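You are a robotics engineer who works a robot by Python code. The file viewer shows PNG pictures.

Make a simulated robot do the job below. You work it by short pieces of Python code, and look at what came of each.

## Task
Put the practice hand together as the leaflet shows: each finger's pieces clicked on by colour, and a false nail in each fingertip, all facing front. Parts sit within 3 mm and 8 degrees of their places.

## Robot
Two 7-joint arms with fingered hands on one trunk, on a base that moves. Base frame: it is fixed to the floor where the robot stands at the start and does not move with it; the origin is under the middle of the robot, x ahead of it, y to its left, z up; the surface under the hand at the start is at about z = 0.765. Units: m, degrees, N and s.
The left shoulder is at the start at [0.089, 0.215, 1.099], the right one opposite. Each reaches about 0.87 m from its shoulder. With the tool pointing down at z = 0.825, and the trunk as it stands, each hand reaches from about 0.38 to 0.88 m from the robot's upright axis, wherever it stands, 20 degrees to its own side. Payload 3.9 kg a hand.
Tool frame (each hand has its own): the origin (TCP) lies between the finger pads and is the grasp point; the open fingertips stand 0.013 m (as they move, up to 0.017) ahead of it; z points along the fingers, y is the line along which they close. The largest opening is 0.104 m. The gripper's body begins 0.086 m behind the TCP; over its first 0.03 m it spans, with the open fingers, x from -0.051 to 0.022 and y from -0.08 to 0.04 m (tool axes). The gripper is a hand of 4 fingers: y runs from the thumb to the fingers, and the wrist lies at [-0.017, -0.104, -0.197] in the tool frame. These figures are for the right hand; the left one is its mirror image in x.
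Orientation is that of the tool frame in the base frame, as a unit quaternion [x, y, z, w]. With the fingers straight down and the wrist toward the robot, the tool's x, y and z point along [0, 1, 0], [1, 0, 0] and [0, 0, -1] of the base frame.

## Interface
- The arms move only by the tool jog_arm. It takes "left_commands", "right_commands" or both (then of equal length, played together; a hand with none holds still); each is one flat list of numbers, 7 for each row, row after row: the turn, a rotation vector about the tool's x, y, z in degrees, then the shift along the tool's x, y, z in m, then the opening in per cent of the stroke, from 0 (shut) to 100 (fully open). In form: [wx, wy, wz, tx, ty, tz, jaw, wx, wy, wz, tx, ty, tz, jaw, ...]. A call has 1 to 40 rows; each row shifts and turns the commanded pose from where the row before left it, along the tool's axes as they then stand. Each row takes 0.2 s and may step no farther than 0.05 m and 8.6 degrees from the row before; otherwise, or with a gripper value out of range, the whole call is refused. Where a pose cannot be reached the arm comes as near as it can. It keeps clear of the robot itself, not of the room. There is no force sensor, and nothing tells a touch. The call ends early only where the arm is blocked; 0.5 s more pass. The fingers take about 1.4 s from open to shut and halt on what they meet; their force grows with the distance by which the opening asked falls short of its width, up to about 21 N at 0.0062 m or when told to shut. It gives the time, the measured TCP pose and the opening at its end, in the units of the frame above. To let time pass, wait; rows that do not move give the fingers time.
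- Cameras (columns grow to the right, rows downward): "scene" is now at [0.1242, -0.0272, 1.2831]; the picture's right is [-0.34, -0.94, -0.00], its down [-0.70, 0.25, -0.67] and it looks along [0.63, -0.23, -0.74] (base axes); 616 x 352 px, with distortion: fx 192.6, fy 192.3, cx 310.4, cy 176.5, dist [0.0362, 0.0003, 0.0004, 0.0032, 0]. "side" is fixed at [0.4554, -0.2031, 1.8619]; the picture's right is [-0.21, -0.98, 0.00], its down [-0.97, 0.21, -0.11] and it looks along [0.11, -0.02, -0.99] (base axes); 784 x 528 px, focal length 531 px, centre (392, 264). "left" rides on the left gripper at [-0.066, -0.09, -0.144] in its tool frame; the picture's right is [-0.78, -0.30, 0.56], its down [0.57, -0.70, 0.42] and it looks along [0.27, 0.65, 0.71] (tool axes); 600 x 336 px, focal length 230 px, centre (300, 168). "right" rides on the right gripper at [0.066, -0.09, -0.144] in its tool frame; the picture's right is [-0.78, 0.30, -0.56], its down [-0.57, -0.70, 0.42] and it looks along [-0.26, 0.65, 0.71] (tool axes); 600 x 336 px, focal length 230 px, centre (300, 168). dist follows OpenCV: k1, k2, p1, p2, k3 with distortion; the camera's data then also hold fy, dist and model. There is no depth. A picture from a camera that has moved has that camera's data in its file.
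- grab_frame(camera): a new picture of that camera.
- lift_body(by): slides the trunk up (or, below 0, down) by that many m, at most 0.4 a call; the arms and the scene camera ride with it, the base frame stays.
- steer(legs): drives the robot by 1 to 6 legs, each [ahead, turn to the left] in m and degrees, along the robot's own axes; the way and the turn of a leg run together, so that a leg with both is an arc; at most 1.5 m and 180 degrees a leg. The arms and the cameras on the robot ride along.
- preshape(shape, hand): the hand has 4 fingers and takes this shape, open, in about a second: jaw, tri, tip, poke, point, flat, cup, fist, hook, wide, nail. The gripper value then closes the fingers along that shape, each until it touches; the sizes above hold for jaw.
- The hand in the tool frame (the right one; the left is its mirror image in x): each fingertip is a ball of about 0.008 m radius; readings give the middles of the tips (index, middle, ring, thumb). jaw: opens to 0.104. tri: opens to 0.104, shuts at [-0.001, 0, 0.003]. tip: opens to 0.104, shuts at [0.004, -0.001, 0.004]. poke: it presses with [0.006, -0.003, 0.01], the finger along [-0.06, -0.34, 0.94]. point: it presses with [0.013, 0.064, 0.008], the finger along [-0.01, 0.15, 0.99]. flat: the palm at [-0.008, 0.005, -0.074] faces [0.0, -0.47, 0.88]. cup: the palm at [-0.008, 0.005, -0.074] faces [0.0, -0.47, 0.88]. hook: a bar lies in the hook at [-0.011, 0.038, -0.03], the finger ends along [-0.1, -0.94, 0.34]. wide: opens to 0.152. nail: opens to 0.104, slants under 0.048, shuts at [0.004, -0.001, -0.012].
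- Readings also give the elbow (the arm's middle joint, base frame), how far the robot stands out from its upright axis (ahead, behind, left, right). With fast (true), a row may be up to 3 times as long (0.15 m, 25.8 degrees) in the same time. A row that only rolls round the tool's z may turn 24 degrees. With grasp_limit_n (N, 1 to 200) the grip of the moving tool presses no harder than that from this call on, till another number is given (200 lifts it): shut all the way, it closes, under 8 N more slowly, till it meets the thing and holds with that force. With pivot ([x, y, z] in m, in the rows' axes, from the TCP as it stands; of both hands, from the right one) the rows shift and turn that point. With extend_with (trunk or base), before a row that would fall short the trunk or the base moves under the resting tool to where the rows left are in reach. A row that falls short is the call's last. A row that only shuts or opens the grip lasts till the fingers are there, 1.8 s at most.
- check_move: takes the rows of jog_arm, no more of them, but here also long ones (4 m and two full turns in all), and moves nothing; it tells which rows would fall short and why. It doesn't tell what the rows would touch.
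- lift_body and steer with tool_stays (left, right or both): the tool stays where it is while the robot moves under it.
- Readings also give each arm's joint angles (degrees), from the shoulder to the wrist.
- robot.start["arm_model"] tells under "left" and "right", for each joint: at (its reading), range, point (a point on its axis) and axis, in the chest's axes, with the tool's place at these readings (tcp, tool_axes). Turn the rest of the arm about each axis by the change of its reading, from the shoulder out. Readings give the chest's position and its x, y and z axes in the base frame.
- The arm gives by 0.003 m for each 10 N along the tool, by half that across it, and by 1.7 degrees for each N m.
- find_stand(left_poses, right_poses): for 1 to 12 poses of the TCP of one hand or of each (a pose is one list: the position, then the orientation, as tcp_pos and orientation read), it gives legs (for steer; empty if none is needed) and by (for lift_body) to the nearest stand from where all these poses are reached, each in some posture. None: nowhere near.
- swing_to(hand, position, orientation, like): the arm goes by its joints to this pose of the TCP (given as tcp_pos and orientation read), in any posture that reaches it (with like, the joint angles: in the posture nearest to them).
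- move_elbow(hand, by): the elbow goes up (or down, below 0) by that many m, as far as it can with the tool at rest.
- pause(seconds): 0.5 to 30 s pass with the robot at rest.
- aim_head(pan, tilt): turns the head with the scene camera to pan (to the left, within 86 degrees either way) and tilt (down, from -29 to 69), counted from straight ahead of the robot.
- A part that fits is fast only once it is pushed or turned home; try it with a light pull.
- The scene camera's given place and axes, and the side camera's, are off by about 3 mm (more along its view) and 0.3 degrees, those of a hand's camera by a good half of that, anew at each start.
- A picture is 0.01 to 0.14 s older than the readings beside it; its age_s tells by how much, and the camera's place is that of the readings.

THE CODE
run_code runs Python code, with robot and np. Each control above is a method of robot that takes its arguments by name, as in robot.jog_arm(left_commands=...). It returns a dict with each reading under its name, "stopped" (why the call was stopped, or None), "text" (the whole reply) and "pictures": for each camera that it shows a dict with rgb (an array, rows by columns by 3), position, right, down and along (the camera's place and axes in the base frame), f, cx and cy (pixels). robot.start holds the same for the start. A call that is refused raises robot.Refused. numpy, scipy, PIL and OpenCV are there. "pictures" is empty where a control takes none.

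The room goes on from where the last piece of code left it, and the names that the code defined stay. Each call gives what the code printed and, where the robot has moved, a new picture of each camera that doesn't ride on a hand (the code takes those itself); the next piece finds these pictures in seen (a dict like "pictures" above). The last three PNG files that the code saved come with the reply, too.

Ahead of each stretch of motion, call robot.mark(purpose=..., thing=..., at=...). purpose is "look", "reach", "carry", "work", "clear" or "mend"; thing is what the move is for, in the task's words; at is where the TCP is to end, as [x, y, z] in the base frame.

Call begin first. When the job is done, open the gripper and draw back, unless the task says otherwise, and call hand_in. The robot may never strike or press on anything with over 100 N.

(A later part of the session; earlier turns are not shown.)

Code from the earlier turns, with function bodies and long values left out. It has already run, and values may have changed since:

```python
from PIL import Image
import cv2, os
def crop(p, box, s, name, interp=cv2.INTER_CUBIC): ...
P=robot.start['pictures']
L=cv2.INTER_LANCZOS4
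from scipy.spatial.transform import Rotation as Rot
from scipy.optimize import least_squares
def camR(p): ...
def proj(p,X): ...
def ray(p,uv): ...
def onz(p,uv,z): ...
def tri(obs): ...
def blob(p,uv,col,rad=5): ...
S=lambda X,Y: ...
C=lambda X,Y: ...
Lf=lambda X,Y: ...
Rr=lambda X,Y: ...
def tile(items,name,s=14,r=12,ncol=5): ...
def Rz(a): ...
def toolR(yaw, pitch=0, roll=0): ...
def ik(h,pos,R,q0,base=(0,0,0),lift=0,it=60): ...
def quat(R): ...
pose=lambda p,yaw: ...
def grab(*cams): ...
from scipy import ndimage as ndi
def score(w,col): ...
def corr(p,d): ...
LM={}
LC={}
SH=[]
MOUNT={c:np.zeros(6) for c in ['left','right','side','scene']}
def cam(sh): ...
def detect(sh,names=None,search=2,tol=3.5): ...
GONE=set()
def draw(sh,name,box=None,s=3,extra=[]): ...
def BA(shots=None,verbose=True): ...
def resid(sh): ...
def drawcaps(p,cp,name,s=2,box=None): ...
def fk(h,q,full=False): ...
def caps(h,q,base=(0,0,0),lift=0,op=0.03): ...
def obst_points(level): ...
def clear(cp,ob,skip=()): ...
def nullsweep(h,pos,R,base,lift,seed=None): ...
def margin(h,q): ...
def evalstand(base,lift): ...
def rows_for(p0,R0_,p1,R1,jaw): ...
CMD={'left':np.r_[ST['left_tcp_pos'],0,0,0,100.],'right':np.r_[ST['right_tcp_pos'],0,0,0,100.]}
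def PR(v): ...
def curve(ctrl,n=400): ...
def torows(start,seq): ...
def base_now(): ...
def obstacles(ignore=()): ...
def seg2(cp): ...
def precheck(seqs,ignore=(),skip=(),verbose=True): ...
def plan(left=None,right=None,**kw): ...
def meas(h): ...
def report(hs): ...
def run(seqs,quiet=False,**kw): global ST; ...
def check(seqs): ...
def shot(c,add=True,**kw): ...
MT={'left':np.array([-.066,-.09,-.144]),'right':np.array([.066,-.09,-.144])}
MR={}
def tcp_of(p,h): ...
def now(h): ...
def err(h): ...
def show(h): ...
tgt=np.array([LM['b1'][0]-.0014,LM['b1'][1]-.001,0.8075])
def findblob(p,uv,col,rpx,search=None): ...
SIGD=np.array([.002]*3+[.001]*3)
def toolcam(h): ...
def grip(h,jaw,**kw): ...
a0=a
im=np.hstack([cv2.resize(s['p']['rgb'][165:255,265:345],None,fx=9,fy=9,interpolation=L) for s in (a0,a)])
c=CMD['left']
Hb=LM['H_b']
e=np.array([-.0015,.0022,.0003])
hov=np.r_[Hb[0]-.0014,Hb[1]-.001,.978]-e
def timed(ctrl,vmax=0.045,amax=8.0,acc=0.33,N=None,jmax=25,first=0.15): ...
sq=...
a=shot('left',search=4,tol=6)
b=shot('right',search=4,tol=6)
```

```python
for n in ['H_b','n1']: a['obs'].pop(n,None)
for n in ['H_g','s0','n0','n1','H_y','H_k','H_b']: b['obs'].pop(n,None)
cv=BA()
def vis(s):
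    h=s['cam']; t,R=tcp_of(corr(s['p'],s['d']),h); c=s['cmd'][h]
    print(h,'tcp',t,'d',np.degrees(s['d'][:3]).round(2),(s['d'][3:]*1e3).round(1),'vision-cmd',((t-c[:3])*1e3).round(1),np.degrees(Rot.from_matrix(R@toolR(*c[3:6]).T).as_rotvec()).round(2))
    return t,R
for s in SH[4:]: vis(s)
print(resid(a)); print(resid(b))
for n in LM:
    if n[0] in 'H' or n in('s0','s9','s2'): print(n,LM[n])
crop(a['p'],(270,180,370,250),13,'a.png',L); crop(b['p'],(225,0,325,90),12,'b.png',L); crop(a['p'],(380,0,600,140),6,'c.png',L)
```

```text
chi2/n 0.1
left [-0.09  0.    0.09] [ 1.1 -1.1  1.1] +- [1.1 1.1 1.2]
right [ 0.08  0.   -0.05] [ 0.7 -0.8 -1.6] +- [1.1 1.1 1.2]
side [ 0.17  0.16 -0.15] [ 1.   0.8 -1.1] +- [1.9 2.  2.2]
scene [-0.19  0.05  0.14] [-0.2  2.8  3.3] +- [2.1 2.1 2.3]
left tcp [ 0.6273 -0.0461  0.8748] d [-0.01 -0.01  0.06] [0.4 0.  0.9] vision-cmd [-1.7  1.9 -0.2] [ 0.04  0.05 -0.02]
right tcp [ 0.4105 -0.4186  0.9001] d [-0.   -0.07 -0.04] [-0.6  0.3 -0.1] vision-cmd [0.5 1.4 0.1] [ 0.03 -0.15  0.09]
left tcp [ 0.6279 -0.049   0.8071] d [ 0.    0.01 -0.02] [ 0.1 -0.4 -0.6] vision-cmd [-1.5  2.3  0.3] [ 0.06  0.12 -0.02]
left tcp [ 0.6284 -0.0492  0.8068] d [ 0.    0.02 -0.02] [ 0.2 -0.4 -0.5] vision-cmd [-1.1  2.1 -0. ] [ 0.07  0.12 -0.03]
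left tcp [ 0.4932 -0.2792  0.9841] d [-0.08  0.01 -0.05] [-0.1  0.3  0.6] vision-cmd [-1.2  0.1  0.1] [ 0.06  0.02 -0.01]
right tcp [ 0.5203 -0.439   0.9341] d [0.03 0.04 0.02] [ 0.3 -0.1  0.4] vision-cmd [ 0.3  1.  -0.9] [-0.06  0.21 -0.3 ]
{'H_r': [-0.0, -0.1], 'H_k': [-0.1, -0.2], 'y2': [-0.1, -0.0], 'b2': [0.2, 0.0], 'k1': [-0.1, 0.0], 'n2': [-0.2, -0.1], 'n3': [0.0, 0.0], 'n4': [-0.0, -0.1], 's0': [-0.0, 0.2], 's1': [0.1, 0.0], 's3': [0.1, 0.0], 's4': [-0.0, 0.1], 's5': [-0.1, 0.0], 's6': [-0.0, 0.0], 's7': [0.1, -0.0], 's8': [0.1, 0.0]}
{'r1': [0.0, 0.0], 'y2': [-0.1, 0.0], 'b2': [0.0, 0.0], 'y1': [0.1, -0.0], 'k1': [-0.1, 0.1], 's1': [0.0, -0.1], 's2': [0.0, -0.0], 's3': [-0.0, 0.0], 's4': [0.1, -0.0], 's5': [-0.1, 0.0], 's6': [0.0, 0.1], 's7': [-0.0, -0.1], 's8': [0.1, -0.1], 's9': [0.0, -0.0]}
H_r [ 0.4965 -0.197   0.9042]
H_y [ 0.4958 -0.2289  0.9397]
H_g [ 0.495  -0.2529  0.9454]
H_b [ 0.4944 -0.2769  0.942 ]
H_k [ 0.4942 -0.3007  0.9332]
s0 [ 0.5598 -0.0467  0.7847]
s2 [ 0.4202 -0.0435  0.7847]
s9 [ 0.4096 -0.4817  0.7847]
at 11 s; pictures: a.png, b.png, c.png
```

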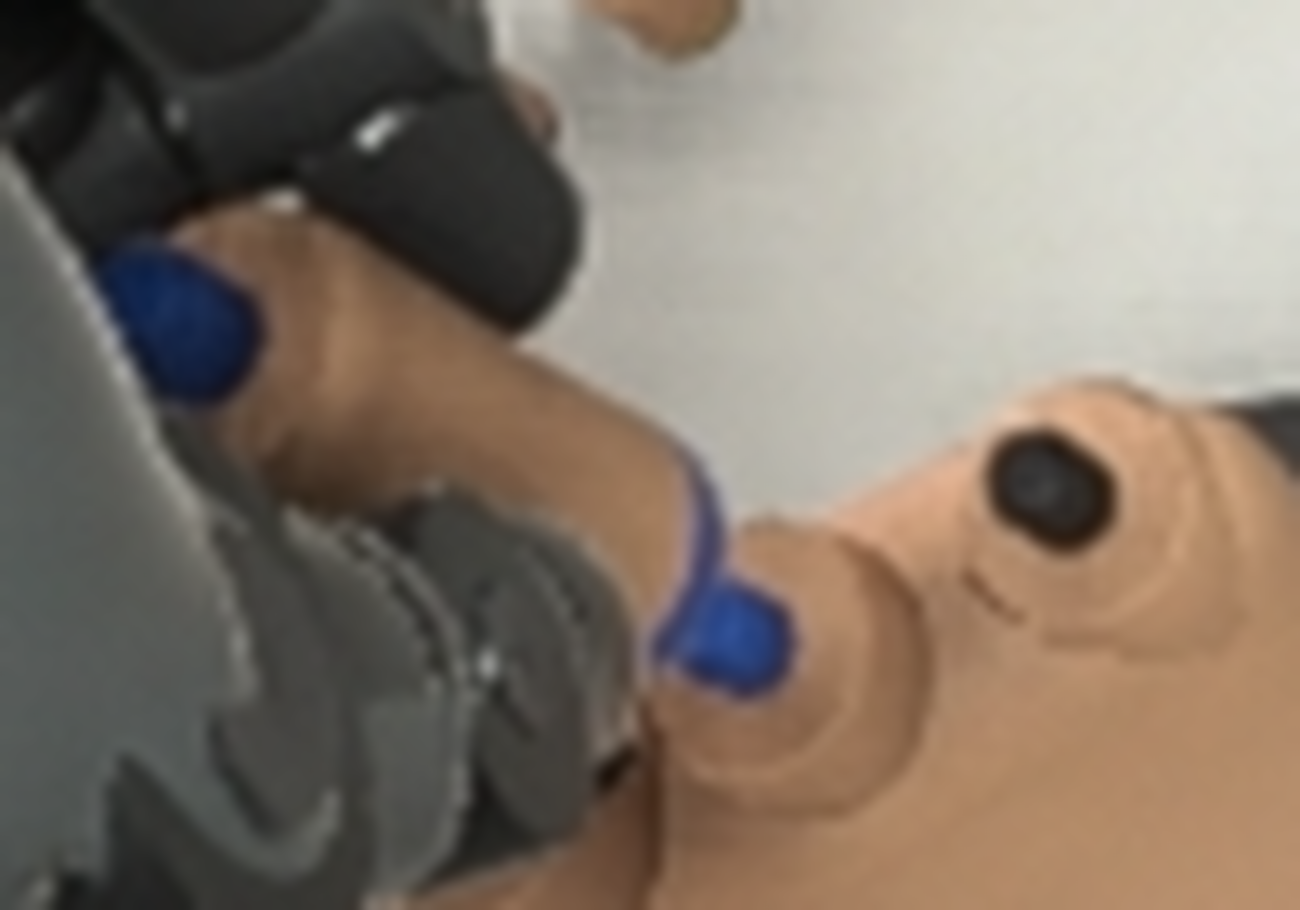

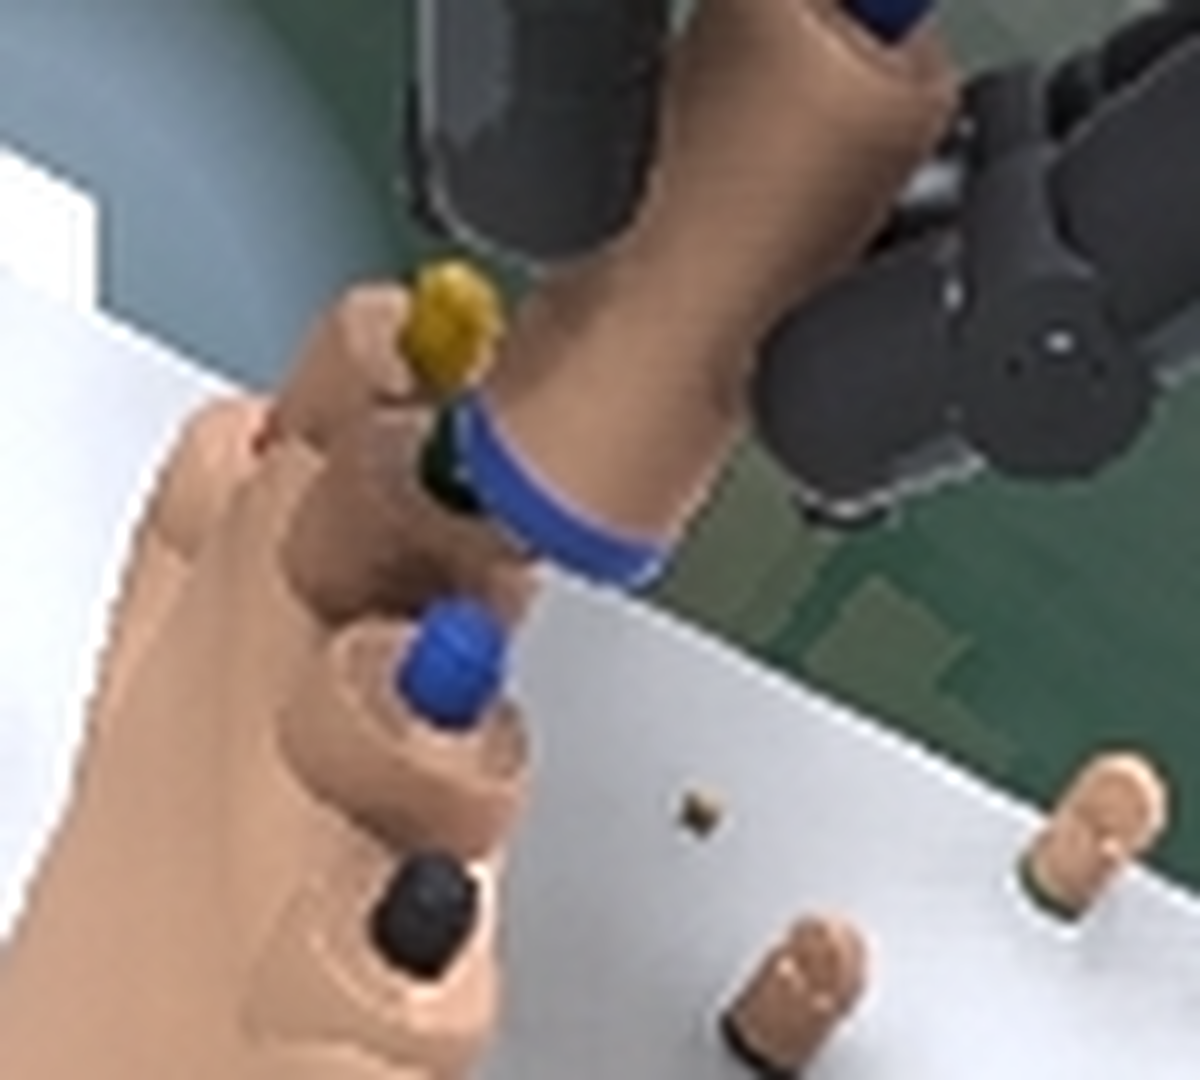

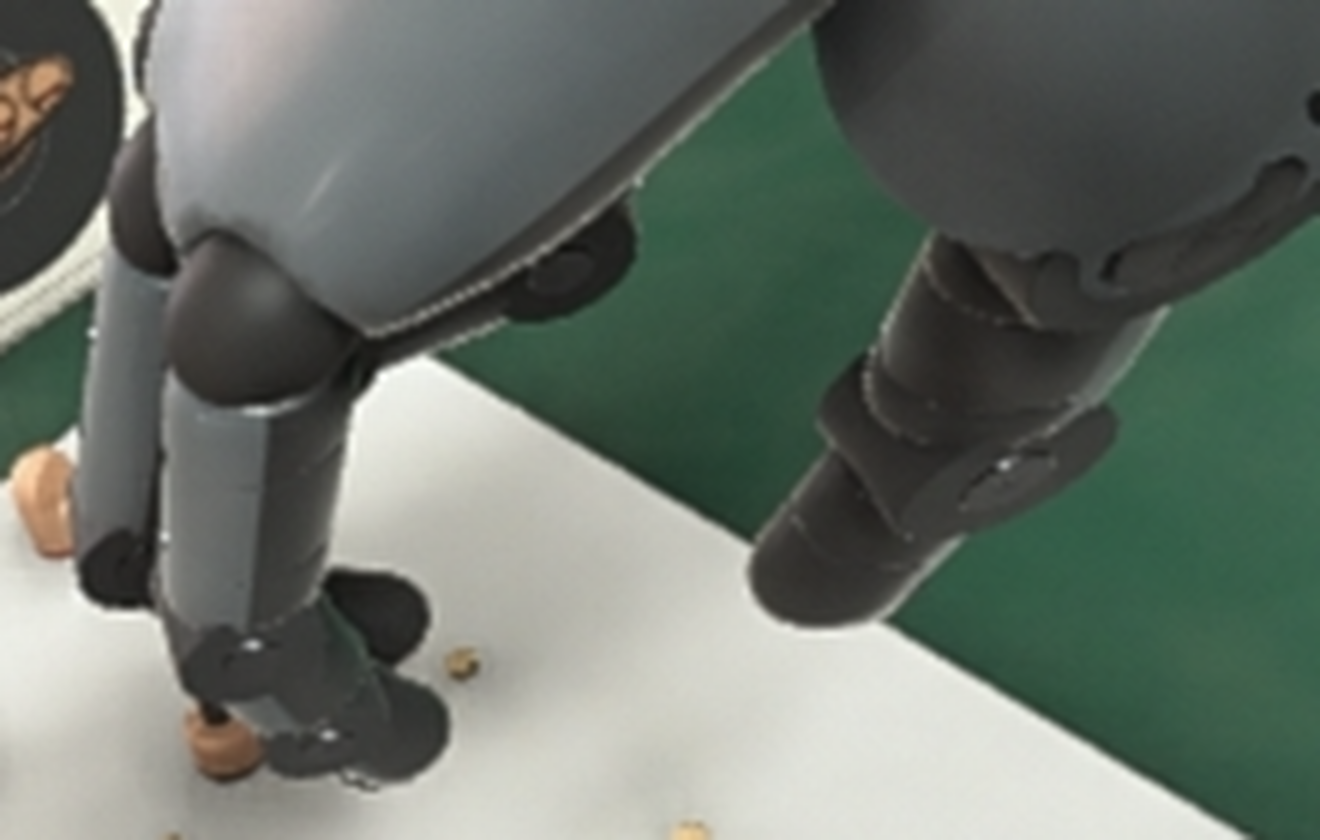

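```python
def axisR(tx,ty): return Rot.from_rotvec([tx,ty,0]).as_matrix()
def cyl_edges(p,B,Rm,r,H,r2=None,hr=.0025,top=False,n=14):
    # returns 3D edge points, outward 3D offset points, kind
    r2=r2 or r; c=Rm.T@(p['position']-B); az=np.arctan2(c[1],c[0]); dl=np.arccos(r/np.hypot(c[0],c[1]))
    X=[];Y=[];K=[]
    u=lambda a:np.array([np.cos(a),np.sin(a),0]); ez=np.array([0,0,1.])
    for a_ in np.linspace(az-dl*.92,az+dl*.92,n):
        t=u(a_+np.pi/2)
        X+=[r*u(a_),r*u(a_)+hr*ez]; Y+=[r*u(a_)+1e-3*t,r*u(a_)+hr*ez+1e-3*t]; K+=['bot','ring']
    for sg in(-1,1):
        for z in np.linspace(hr+.001,H-.003,n):
            rr=r+(r2-r)*z/H; X.append(rr*u(az+sg*dl)+z*ez); Y.append(X[-1]+sg*1e-3*ez); K.append('side')
    if top:
        for a_ in np.linspace(az+dl*1.1,az+2*np.pi-dl*1.1,n):
            X.append((r2-.0004)*u(a_)+(H-.0004)*ez); Y.append(X[-1]+1e-3*u(a_+np.pi/2)); K.append('top')
    return np.array(X)@Rm.T+B,np.array(Y)@Rm.T+B,np.array(K)
def samp(im,uv):
    return np.stack([ndi.map_coordinates(im[...,k],[uv[...,1]-.5,uv[...,0]-.5],order=3,mode='nearest',prefilter=False) for k in range(3)],-1)
def pref(sh):
    if 'pf' not in sh: sh['pf']=np.stack([ndi.spline_filter(sh['p']['rgb'][...,k].astype(float)) for k in range(3)],-1)
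    return sh['pf']
def isskin(c): 
    R,G,B=c[...,0]+1,c[...,1]+1,c[...,2]+1; return ((R-B)/R>.17)&((R-G)/R>.09)&((R-G)/R<.42)&(R>55)
def edge_meas(sh,p,X,Y,K,rng,centre):
    uv=proj(p,X); t=proj(p,Y)-uv; t/=np.linalg.norm(t,axis=1,keepdims=True); nn=np.stack([t[:,1],-t[:,0]],1)
    nn*=np.sign(((uv-proj(p,centre))*nn).sum(1))[:,None]
    s=np.arange(-rng-.5,rng+.51,.125); c=samp(pref(sh),uv[:,None]+s[None,:,None]*nn[:,None])
    Yl=c@[.299,.587,.114]; g=np.abs(Yl[:,8:]-Yl[:,:-8]); s2=s[4:-4]; H,W=sh['p']['rgb'].shape[:2]
    out=[]
    for i in range(len(X)):
        if not(2<uv[i,0]<W-2 and 2<uv[i,1]<H-2): continue
        gi=g[i]; pk=[k for k in range(1,len(gi)-1) if gi[k]>=gi[k-1] and gi[k]>gi[k+1] and gi[k]>max(12,.35*gi.max())]
        if not pk: continue
        k=min(pk,key=lambda k:abs(s2[k])); e=uv[i]+s2[k]*nn[i]
        ins=samp(pref(sh),(e-1.6*nn[i])[None])[0]; outs=samp(pref(sh),(e+1.6*nn[i])[None])[0]
        if K[i] in('side','top','ring') and not isskin(ins): continue
        if K[i]=='ring' and Yl[i,k+8]>Yl[i,k]: continue
        if K[i]=='bot' and Yl[i,k+8]<Yl[i,k]: continue
        out.append((i,e,nn[i]))
    return out
def fitcyl(shs,par,free,prior={},top=False,pegs=None,it=(2.5,1.5,1.0),mask=None,show=None,s=10):
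    # par: x,y,z,tx,ty,r,r2,H,hr ; shs: shots (a shot may carry its own camera under 'cam_')
    par=dict(par); ps=[s_.get('cam_') or cam(s_) for s_ in shs]
    def geo(p,q): return cyl_edges(p,np.array([q['x'],q['y'],q['z']]),axisR(q['tx'],q['ty']),q['r'],q['H'],q['r2'],q['hr'],top)
    axp=lambda q,h:np.array([q['x'],q['y'],q['z']])+axisR(q['tx'],q['ty'])@[0,0,h]
    for rng in it:
        M=[edge_meas(s_,p,*geo(p,par),rng,axp(par,par['H']/2)) for s_,p in zip(shs,ps)]
        if mask: M=[[m for m in Mi if mask(j,m[1],geo(ps[j],par)[2][m[0]])] for j,Mi in enumerate(M)]
        def f(x):
            q=dict(par); q.update(zip(free,x)); o=[]
            for j,(p,Mi) in enumerate(zip(ps,M)):
                if Mi:
                    uv=proj(p,geo(p,q)[0]); e=np.array([(uv[i]-e_)@n_ for i,e_,n_ in Mi])/.35
                    o+=list(np.sign(e)*np.sqrt(2*np.log1p(e*e/2)))
                if pegs and pegs[j] is not None: o+=list((proj(p,axp(q,q['H']+q.get('hp',.003)))[0]-pegs[j])/.15)
            o+=[(q[k]-m)/sd for k,(m,sd) in prior.items()]
            return np.array(o)
        sol=least_squares(f,[par[k] for k in free],x_scale=[.01 if k[0]=='t' else 2e-4 for k in free]); par.update(zip(free,sol.x))
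    sd=np.sqrt(np.diag(np.linalg.pinv(sol.jac.T@sol.jac)))
    print('fit',{k:(round(float(np.degrees(par[k])),1) if k[0]=='t' else round(float(par[k])*1e3,2)) for k in par},'sd',{k:round(float(v*(57.3 if k[0]=='t' else 1e3)),2) for k,v in zip(free,sd)},'n',[len(m) for m in M])
    if show:
        ims=[]
        for s_,p,Mi in zip(shs,ps,M):
            c0=proj(p,axp(par,par['H']*.3))[0]; hw=int(560/s/2)+8; x0,y0=int(c0[0])-hw,int(c0[1])-hw
            im=np.pad(s_['p']['rgb'],((100,100),(100,100),(0,0)))[y0+100:y0+100+2*hw,x0+100:x0+100+2*hw]
            im=cv2.resize(np.ascontiguousarray(im),None,fx=s,fy=s,interpolation=L); F=lambda uv:(int((uv[0]-x0)*s),int((uv[1]-y0)*s))
            for uv in proj(p,geo(p,par)[0]): cv2.circle(im,F(uv),2,(255,0,255),-1)
            for i,e_,n_ in Mi: cv2.circle(im,F(e_),2,(0,255,255),-1)
            cv2.drawMarker(im,F(proj(p,axp(par,par['H']+par.get('hp',.003)))[0]),(255,255,0),0,10,1)
            ims.append(im)
        while len(ims)>2 and len(ims)%2: ims.append(ims[0]*0)
        Image.fromarray(np.vstack([np.hstack(ims[i:i+2]) for i in range(0,len(ims),2)])).save(show)
    return par
MATZ=LM['s0'][2]-.0025
par=dict(x=LM['b1'][0],y=LM['b1'][1],z=MATZ,tx=0,ty=0,r=.0095,r2=.0095,H=LM['b1'][2]-MATZ-.003,hr=.0025)
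pb1=fitcyl([SH[1],SH[4],SH[6]],par,['x','y','z','r','r2','H','hr'],top=True,show='a.png')
print(LM['b1'],MATZ)
```

```text
fit {'x': 629.66, 'y': -48.33, 'z': 782.39, 'tx': 0.0, 'ty': 0.0, 'r': 9.03, 'r2': 8.91, 'H': 42.48, 'hr': -3.66} sd {'x': 0.25, 'y': 0.21, 'z': 0.51, 'r': 0.08, 'r2': 0.1, 'H': 0.39, 'hr': 3.95} n [48, 46, 40]
[ 0.6297 -0.0484  0.8287] 0.782243793899075
at 11 s; pictures: a.png
```

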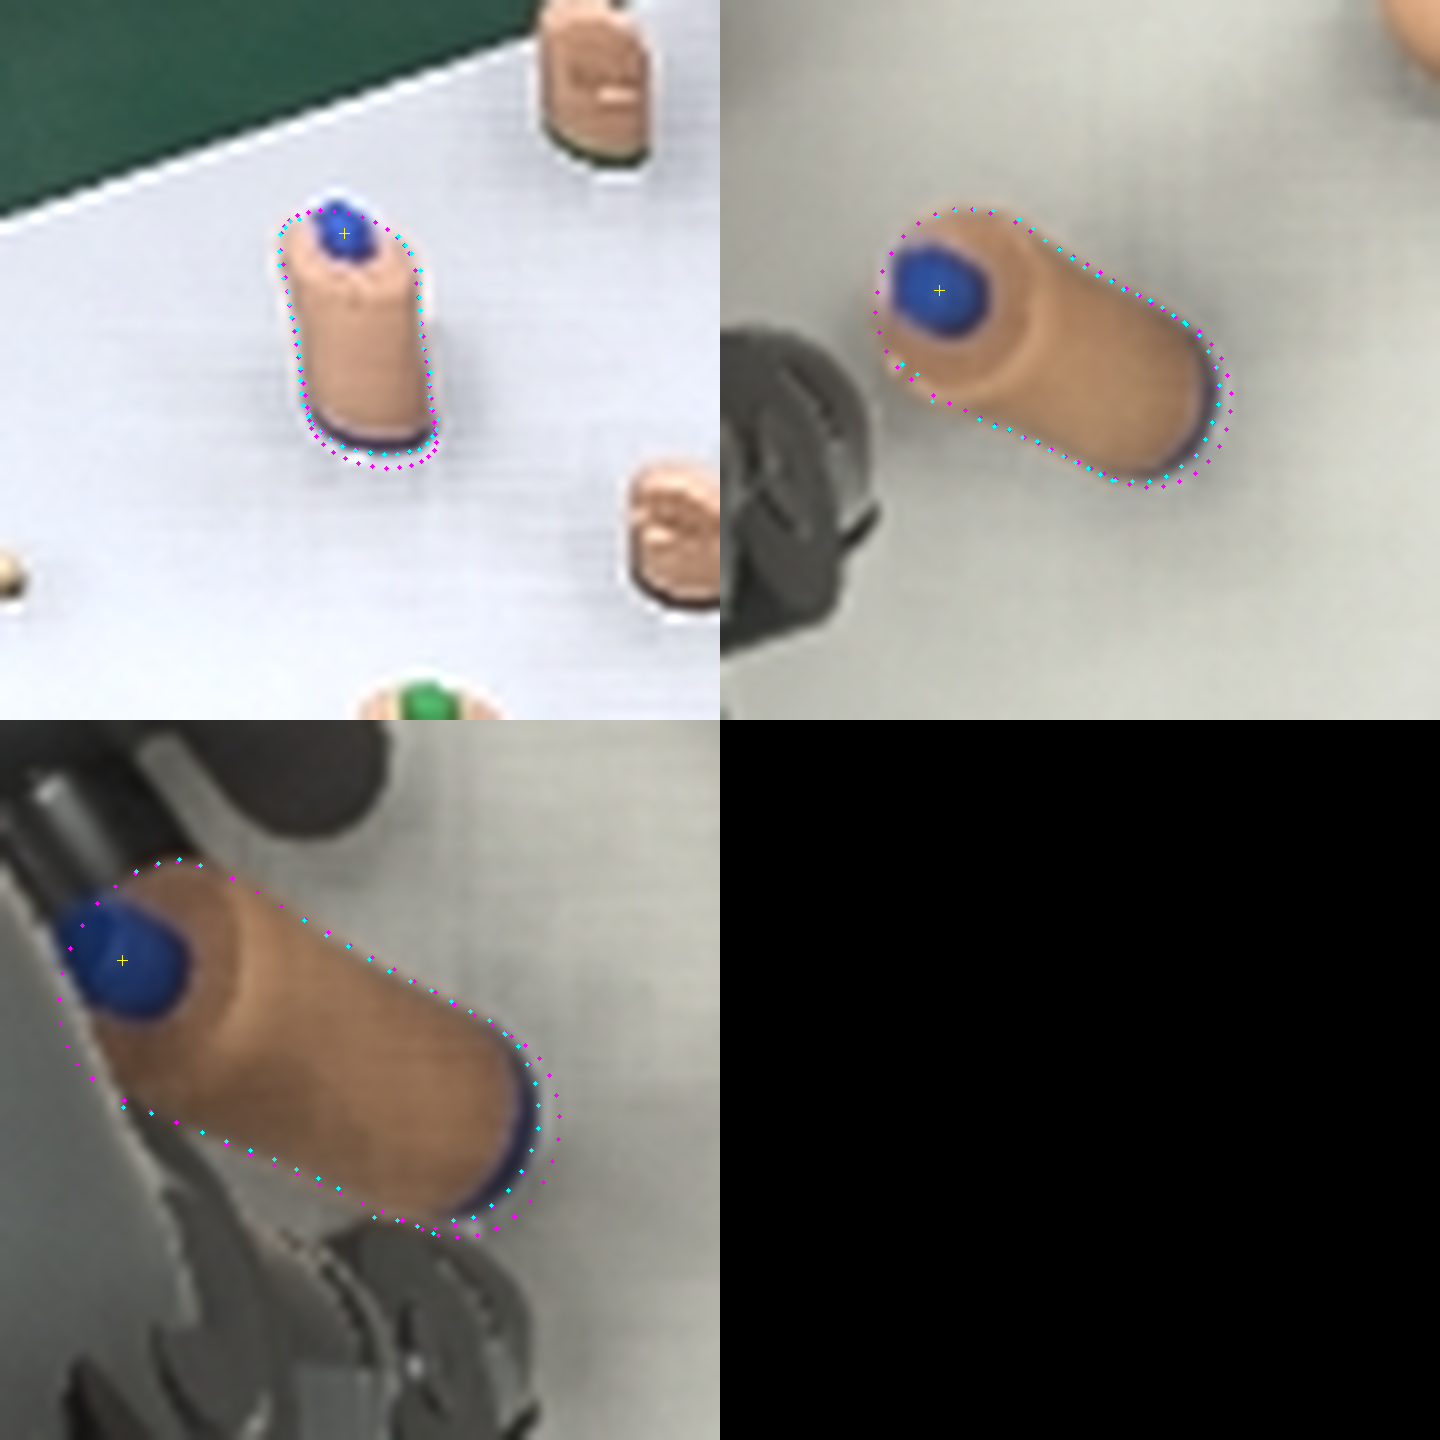

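```python
def edge_meas(sh,p,X,Y,K,rng,centre):
    uv=proj(p,X); t=proj(p,Y)-uv; t/=np.linalg.norm(t,axis=1,keepdims=True); nn=np.stack([t[:,1],-t[:,0]],1)
    nn*=np.sign(((uv-proj(p,centre))*nn).sum(1))[:,None]
    s=np.arange(-rng-.5,rng+.51,.125); c=samp(pref(sh),uv[:,None]+s[None,:,None]*nn[:,None])
    Yl=c@[.299,.587,.114]; g=(Yl[:,8:]-Yl[:,:-8]); s2=s[4:-4]; H,W=sh['p']['rgb'].shape[:2]
    out=[]
    for i in range(len(X)):
        if not(2<uv[i,0]<W-2 and 2<uv[i,1]<H-2): continue
        gi={'ring':-g[i],'bot':g[i]}.get(K[i],np.abs(g[i]))
        pk=[k for k in range(1,len(gi)-1) if gi[k]>=gi[k-1] and gi[k]>gi[k+1] and gi[k]>max(10,.4*gi.max())]
        if not pk: continue
        k=min(pk,key=lambda k:abs(s2[k])); e=uv[i]+s2[k]*nn[i]
        ins=samp(pref(sh),(e-2.0*nn[i])[None])[0]
        if K[i] in('side','top','ring') and not isskin(ins): continue
        out.append((i,e,nn[i]))
    return out
par=dict(x=LM['b1'][0],y=LM['b1'][1],z=MATZ,tx=0,ty=0,r=.009,r2=.009,H=.0425,hr=.0028)
pb1=fitcyl([SH[1],SH[4],SH[6]],par,['x','y','z','r','r2','H','hr'],top=True,it=(1.5,1,1),prior={'hr':(.003,.001)})
t,R=vis(a); t0,R0v=vis(SH[6])
B=t+R@(R0v.T@(np.array([pb1['x'],pb1['y'],pb1['z']])-t0))
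print('in tool at pick',R0v.T@(np.array([pb1['x'],pb1['y'],pb1['z']])-t0),'pred',B)
par=dict(pb1); par.update(x=B[0],y=B[1],z=B[2])
ph=fitcyl([a,b],par,['x','y','z','tx','ty'],top=True,it=(2.5,1.5,1),show='a.png',s=8)
print('peg',LM['H_b'],'in tool',R.T@(np.array([ph['x'],ph['y'],ph['z']])-t))
bl=findblob(b['p'],proj(cam(b),LM['H_b'])[0],'b',4,1); print(bl,proj(cam(b),LM['H_b']))
```

```text
fit {'x': 629.61, 'y': -48.4, 'z': 782.32, 'tx': 0.0, 'ty': 0.0, 'r': 8.9, 'r2': 8.98, 'H': 42.45, 'hr': 3.81} sd {'x': 0.21, 'y': 0.17, 'z': 0.43, 'r': 0.09, 'r2': 0.08, 'H': 0.36, 'hr': 0.23} n [60, 58, 51]
left tcp [ 0.4932 -0.2792  0.9841] d [-0.08  0.01 -0.05] [-0.1  0.3  0.6] vision-cmd [-1.2  0.1  0.1] [ 0.06  0.02 -0.01]
left tcp [ 0.6279 -0.049   0.8071] d [ 0.    0.01 -0.02] [ 0.1 -0.4 -0.6] vision-cmd [-1.5  2.3  0.3] [ 0.06  0.12 -0.02]
in tool at pick [0.0006 0.0017 0.0248] pred [ 0.495  -0.2785  0.9593]
fit {'x': 494.22, 'y': -278.54, 'z': 960.03, 'tx': -0.5, 'ty': 2.6, 'r': 8.9, 'r2': 8.98, 'H': 42.45, 'hr': 3.81} sd {'x': 0.14, 'y': 0.14, 'z': 0.12, 'tx': 0.42, 'ty': 0.43} n [34, 37]
peg [ 0.4944 -0.2769  0.942 ] in tool [0.0006 0.001  0.0241]
(array([263.1487,  55.035 ]), np.float64(79.81498851207485)) [[263.1958  54.8371]]
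at 11 s; pictures: a.png
```

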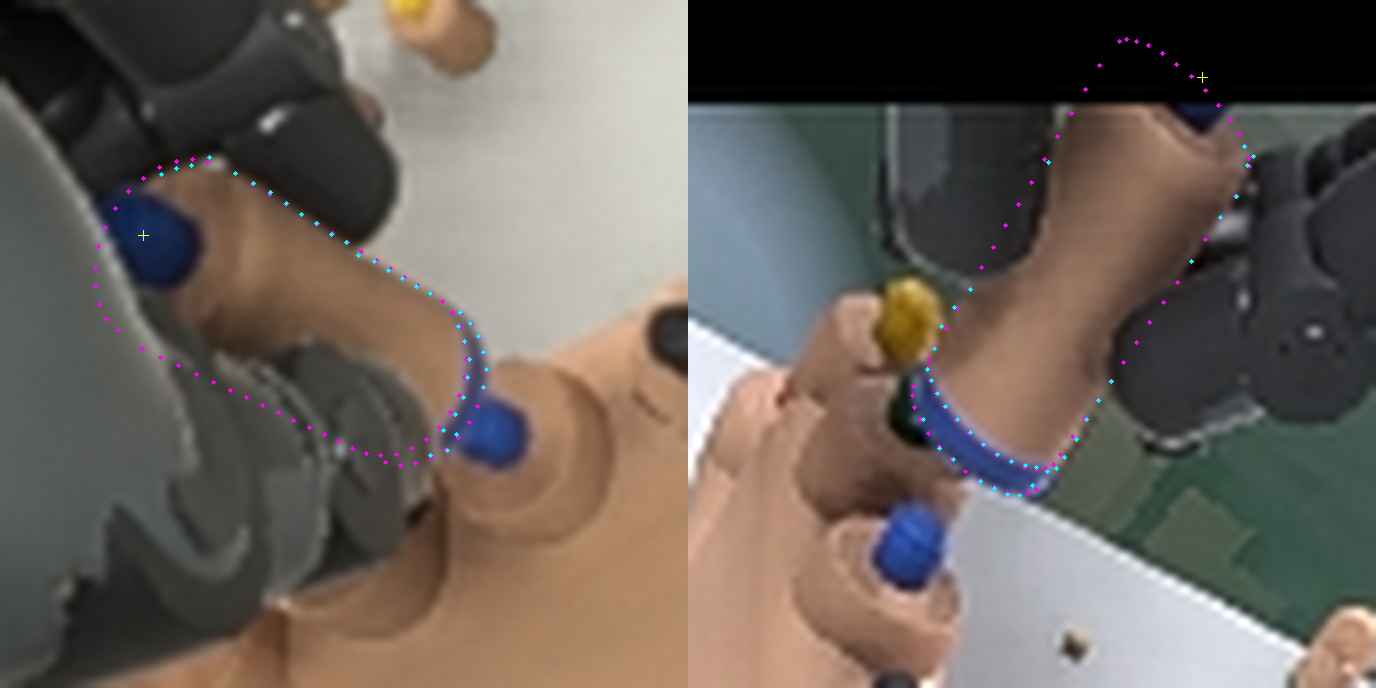

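```python
def ypr(R):
    # inverse of toolR
    s=least_squares(lambda v:Rot.from_matrix(toolR(*v)@R.T).as_rotvec(),[np.degrees(np.arctan2(R[1,1],R[0,1])),0,0]); return s.x
def aim(h,par,target,dyaw=0,fix=1.0,pivot=None):
    # command that brings the held part's foot to target with its axis upright (relative to the present command)
    B=np.array([par['x'],par['y'],par['z']]); D=Rz(dyaw)@axisR(-fix*par['tx'],-fix*par['ty'])
    p,R=PR(CMD[h]); t=par['tcp']
    v=CMD[h].copy(); v[:3]=p+(np.array(target)+D@(t-B))-t; v[3:6]=ypr(D@R); return v
ph['tcp']=t
v=aim('left',ph,[*LM['H_b'][:2],.948]); print(v)
vm=v.copy(); vm[2]+=.005
sq=plan(left=[vm,v],vmax=.012)
run(sq)
def pnp(sh,drop=(),verbose=False):
    for n in drop: sh['obs'].pop(n,None)
    base=corr(sh['p'],MOUNT[sh['cam']])
    for rep in range(2):
        ns=list(sh['obs'])
        if not ns: return
        X=np.array([LM[n] for n in ns]); O=np.array([sh['obs'][n] for n in ns])
        sg=np.array([np.hypot(.15,base['f']/np.linalg.norm(LM[n]-base['position'])*{'n':.0006,'s':.0002}.get(LC[n],.00015)) for n in ns])
        def f(d):
            e=(proj(corr(base,d),X)-O)/sg[:,None]; m=np.linalg.norm(e,axis=1,keepdims=True)+1e-9
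            return np.r_[(e*np.sqrt(4*np.log1p(m*m/4))/m).ravel(),d/SIGD]
        sh['d']=least_squares(f,sh['d'],x_scale=1e-3).x
        e=np.linalg.norm(proj(cam(sh),X)-O,axis=1)/sg
        for n,ee in zip(ns,e):
            if ee>2.6: sh['obs'].pop(n)
    if verbose: print(resid(sh))
def look(h,drop=(),add=True):
    sh=shot(h,add=add,search=4,tol=6); pnp(sh,drop); detect(sh,search=1,tol=2)
    for n in list(sh['obs']):
        if not (.45 if LC[n]!='n' else .3)<sh['area'][n]<2.3: sh['obs'].pop(n)
    pnp(sh,drop); print(h,len(sh['obs']),'marks',end=' '); sh['t'],sh['R']=vis(sh); return sh
def held(h,par,shs,prev,free=('x','y','z','tx','ty'),**kw):
    # carry the fit 'par' (made at shot prev) along with the hand to the first of shs, then refit
    s=shs[0]; D=s['R']@prev['R'].T; B=s['t']+D@(np.array([par['x'],par['y'],par['z']])-prev['t'])
    A=D@axisR(par['tx'],par['ty'])@[0,0,1.]; q=dict(par); q.pop('tcp',None); q.update(x=B[0],y=B[1],z=B[2],tx=-np.arcsin(A[1]),ty=np.arcsin(A[0]))
    print('pred',(B*1e3).round(1),np.degrees([q['tx'],q['ty']]).round(1))
    q=fitcyl(shs,q,list(free),**kw); q['tcp']=s['t']; return q
a['t'],a['R']=t,R; ap=a
a=look('left',['H_b']); b=look('right',['H_b','H_g','H_y'],add=False)
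ph=held('left',ph,[a,b],ap,top=True,show='a.png',s=8,it=(1.5,1)); print(LM['H_b'])
```

```text
[ 0.4936 -0.2778  0.9719  0.0103 -2.5891  0.4577  0.    ]
t 12.5 chest [-0.0004, 0.0012, 1.073]
left cmd [0.4936, -0.2778, 0.9719, 0.0103, -2.5891, 0.4577, 0.0] meas-cmd mm [-0.6 -0.7 -0.5] deg [0.03 0.16 0.  ] w 0.0104 q [112.2, 0.7, -72.2, 56.5, -113.1, 86.4, -100.9]
   tips [[-0.0083, 0.0121, 0.0037], [0.0106, 0.0117, 0.0042], [0.0307, -0.0039, -0.0652], [-0.0003, -0.0137, 0.0022]]
left 16 marks left tcp [ 0.4924 -0.277   0.9721] d [ 0.   -0.    0.02] [0.3 0.1 1.7] vision-cmd [-1.2  0.8  0.2] [ 0.08  0.06 -0.03]
right 13 marks right tcp [ 0.5204 -0.4392  0.9337] d [0.09 0.   0.04] [-0.2 -1.  -0.6] vision-cmd [ 0.4  0.8 -1.3] [-0.03  0.17  0.17]
pred [ 494.4 -276.2  948.1] [0. 0.]
fit {'x': 494.43, 'y': -276.13, 'z': 947.96, 'tx': 0.2, 'ty': -0.1, 'r': 8.9, 'r2': 8.98, 'H': 42.45, 'hr': 3.81} sd {'x': 0.14, 'y': 0.14, 'z': 0.11, 'tx': 0.39, 'ty': 0.34} n [33, 44]
[ 0.4944 -0.2769  0.942 ]
at 13 s; pictures: scene, side, a.png
```

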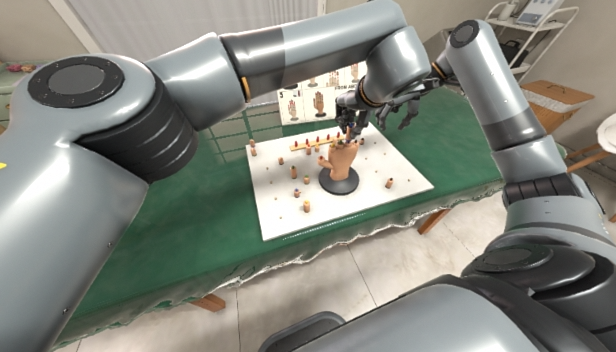

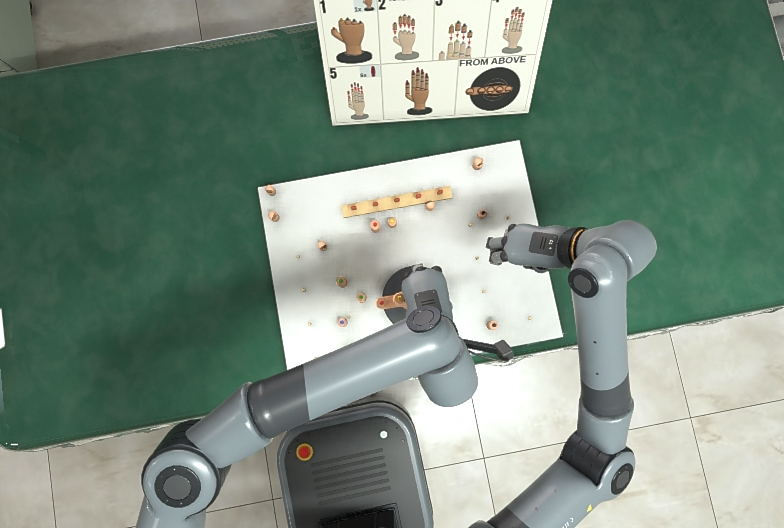

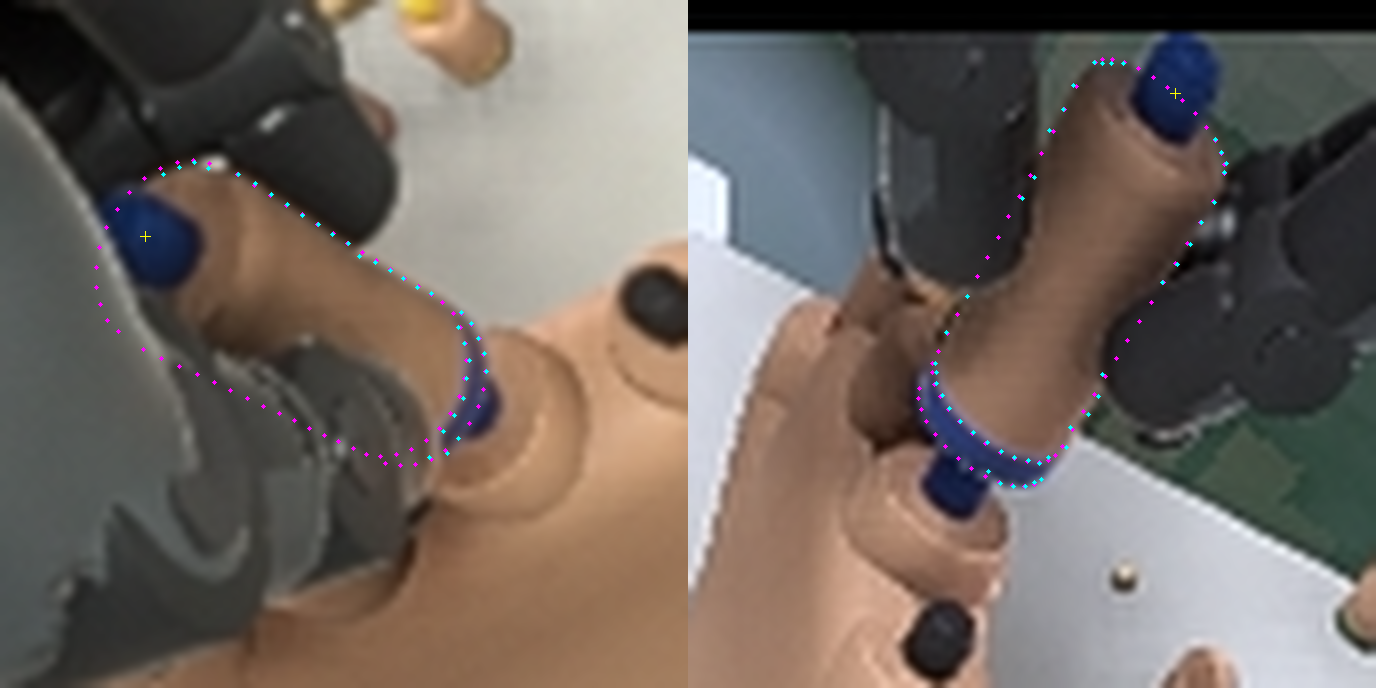

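```python
v=aim('left',ph,[LM['H_b'][0],LM['H_b'][1]+.0001,.938],fix=0)
def line(v,dzs):
    out=[]
    for dz in dzs: w=v.copy(); w[2]+=dz; out.append(w)
    return np.array(out)
robot.mark(purpose='work',thing='long blue finger piece: press onto its peg',at=[float(x) for x in v[:3]])
run({'left':line(v,[.008,.005,.002,-.001,-.003])})
ap=a; a=look('left',['H_b'],add=False); b=look('right',['H_b','H_g','H_y'],add=False)
ph2=held('left',ph,[a,b],ap,top=True,show='a.png',s=8,it=(1.5,1))
crop(b['p'],(235,0,315,80),12,'b.png',L)
```

```text
t 13.9 chest [-0.0007, 0.0012, 1.073]
left cmd [0.4936, -0.2785, 0.9589, 0.0103, -2.5891, 0.4577, 0.0] meas-cmd mm [0.3 0.4 2.9] deg [ 0.03 -0.    0.  ] w 0.0105 q [111.4, 0.3, -73.0, 56.7, -113.5, 85.7, -100.1]
   tips [[-0.0083, 0.0121, 0.0037], [0.0106, 0.0117, 0.0042], [0.0307, -0.0039, -0.0652], [-0.0004, -0.0132, 0.0024]]
left 16 marks left tcp [ 0.4923 -0.2778  0.9615] d [ 0.   -0.02 -0.06] [-0.5  0.2  0. ] vision-cmd [-1.3  0.7  2.6] [-0.    0.05  0.03]
right 14 marks right tcp [ 0.5201 -0.4392  0.9338] d [ 0.06 -0.01  0.02] [-0.2 -1.3 -0.7] vision-cmd [ 0.1  0.8 -1.2] [-0.07  0.16  0.16]
pred [ 494.4 -277.   937.4] [ 0.1 -0.1]
fit {'x': 494.19, 'y': -277.23, 'z': 938.16, 'tx': 0.4, 'ty': -0.1, 'r': 8.9, 'r2': 8.98, 'H': 42.45, 'hr': 3.81} sd {'x': 0.12, 'y': 0.14, 'z': 0.13, 'tx': 0.39, 'ty': 0.31} n [38, 46]
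at 14 s; pictures: scene, side, a.png, b.png
```

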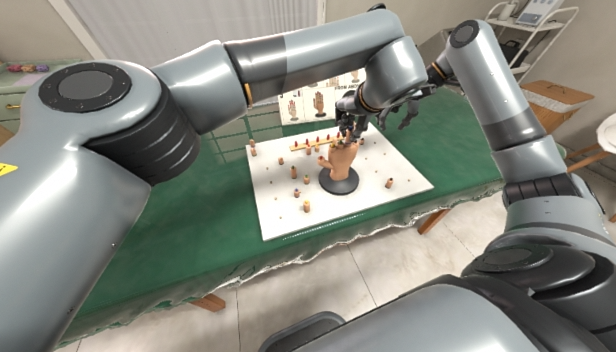

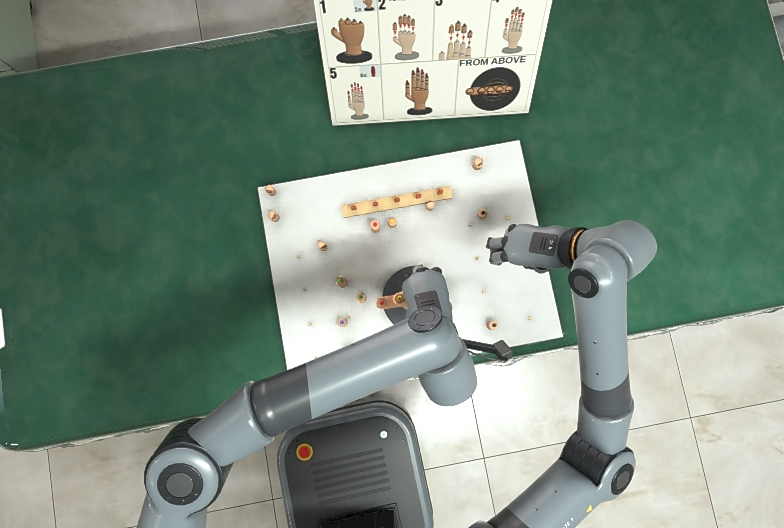

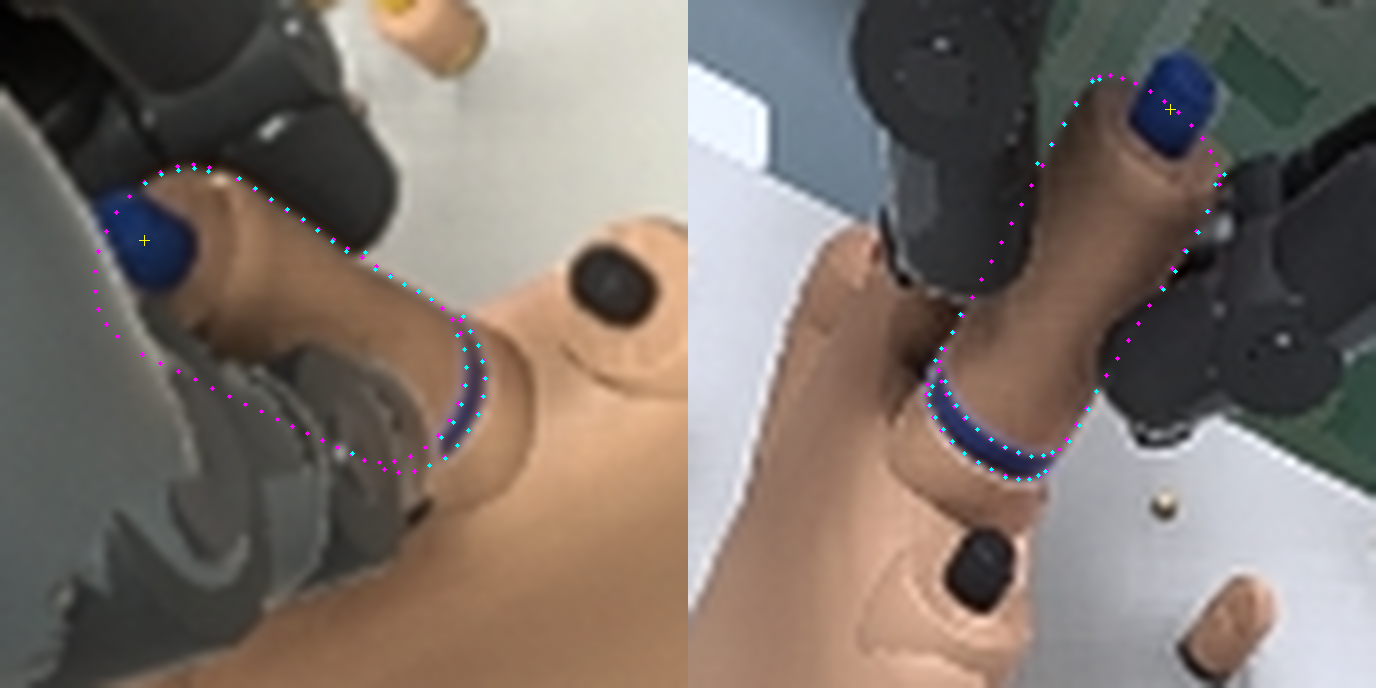

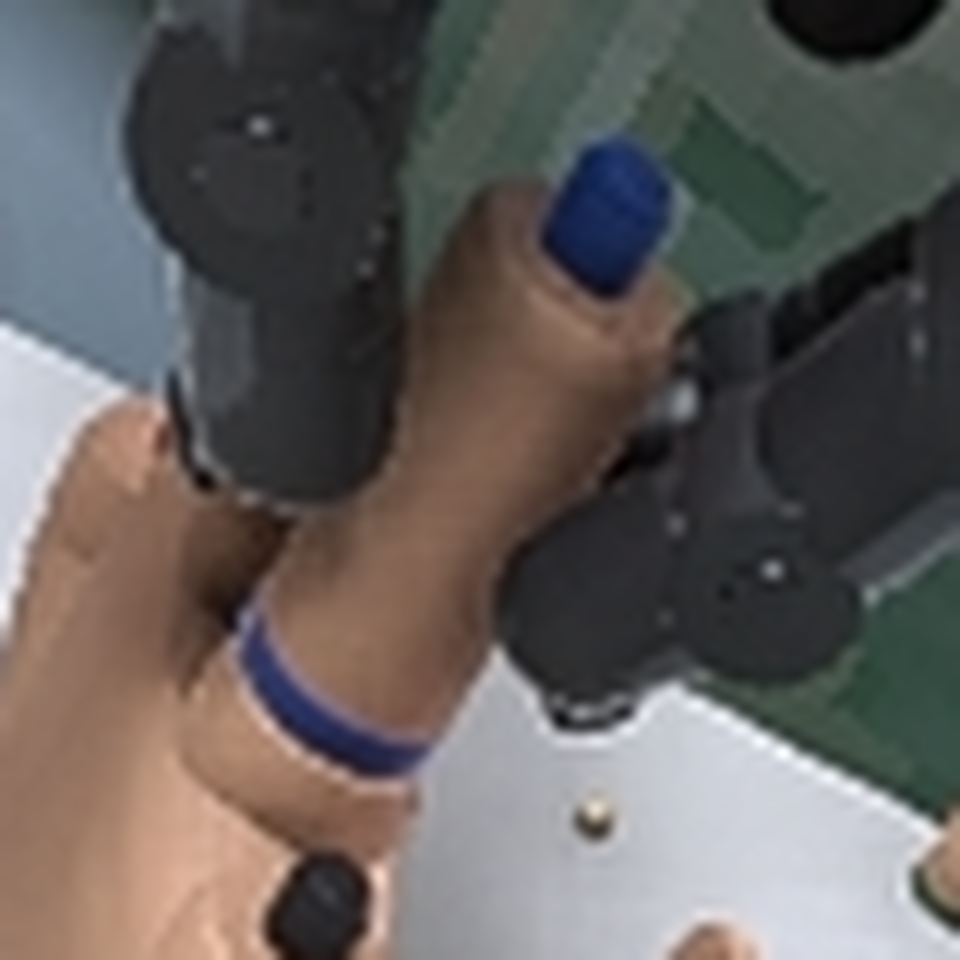

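```python
robot.mark(purpose='work',thing='long blue finger piece: light pull to try the fit',at=[float(v[0]),float(v[1]),float(v[2]+.002)])
run({'left':line(v,[0,.002])})
ap=a; a=look('left',['H_b'],add=False); b=look('right',['H_b','H_g','H_y'],add=False)
ph3=held('left',ph2,[a,b],ap,top=True,it=(1.5,1))
crop(b['p'],(235,0,315,80),12,'b.png',L)
print(a['obs'].get('H_k'),proj(cam(a),LM['H_k']),b['obs'].get('H_k'),proj(cam(b),LM['H_k']))
```

```text
t 14.8 chest [-0.0003, 0.0008, 1.0729]
left cmd [0.4936, -0.2785, 0.9639, 0.0103, -2.5891, 0.4577, 0.0] meas-cmd mm [-1.  -0.7 -0.5] deg [0.03 0.32 0.  ] w 0.0096 q [111.5, 0.4, -72.9, 56.6, -113.3, 85.8, -100.4]
   tips [[-0.0083, 0.0121, 0.0037], [0.0106, 0.0117, 0.0042], [0.0307, -0.0039, -0.0652], [-0.0001, -0.0135, 0.0023]]
left 16 marks left tcp [ 0.4926 -0.2779  0.9622] d [ 0.02 -0.03  0.04] [-0.8  0.4  0.4] vision-cmd [-1.   0.6 -1.8] [ 0.15  0.17 -0.03]
right 12 marks right tcp [ 0.5205 -0.4396  0.9335] d [ 0.07 -0.01  0.04] [-0.2 -1.1 -0.7] vision-cmd [ 0.5  0.4 -1.5] [-0.02  0.2   0.17]
pred [ 494.4 -277.2  938.8] [ 0.5 -0. ]
fit {'x': 494.07, 'y': -277.26, 'z': 938.23, 'tx': 0.3, 'ty': 0.2, 'r': 8.9, 'r2': 8.98, 'H': 42.45, 'hr': 3.81} sd {'x': 0.13, 'y': 0.15, 'z': 0.13, 'tx': 0.4, 'ty': 0.36} n [35, 43]
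[342.0918 210.2497] [[342.1351 210.2307]] None [[260.9814  77.0014]]
at 15 s; pictures: scene, side, b.png
```

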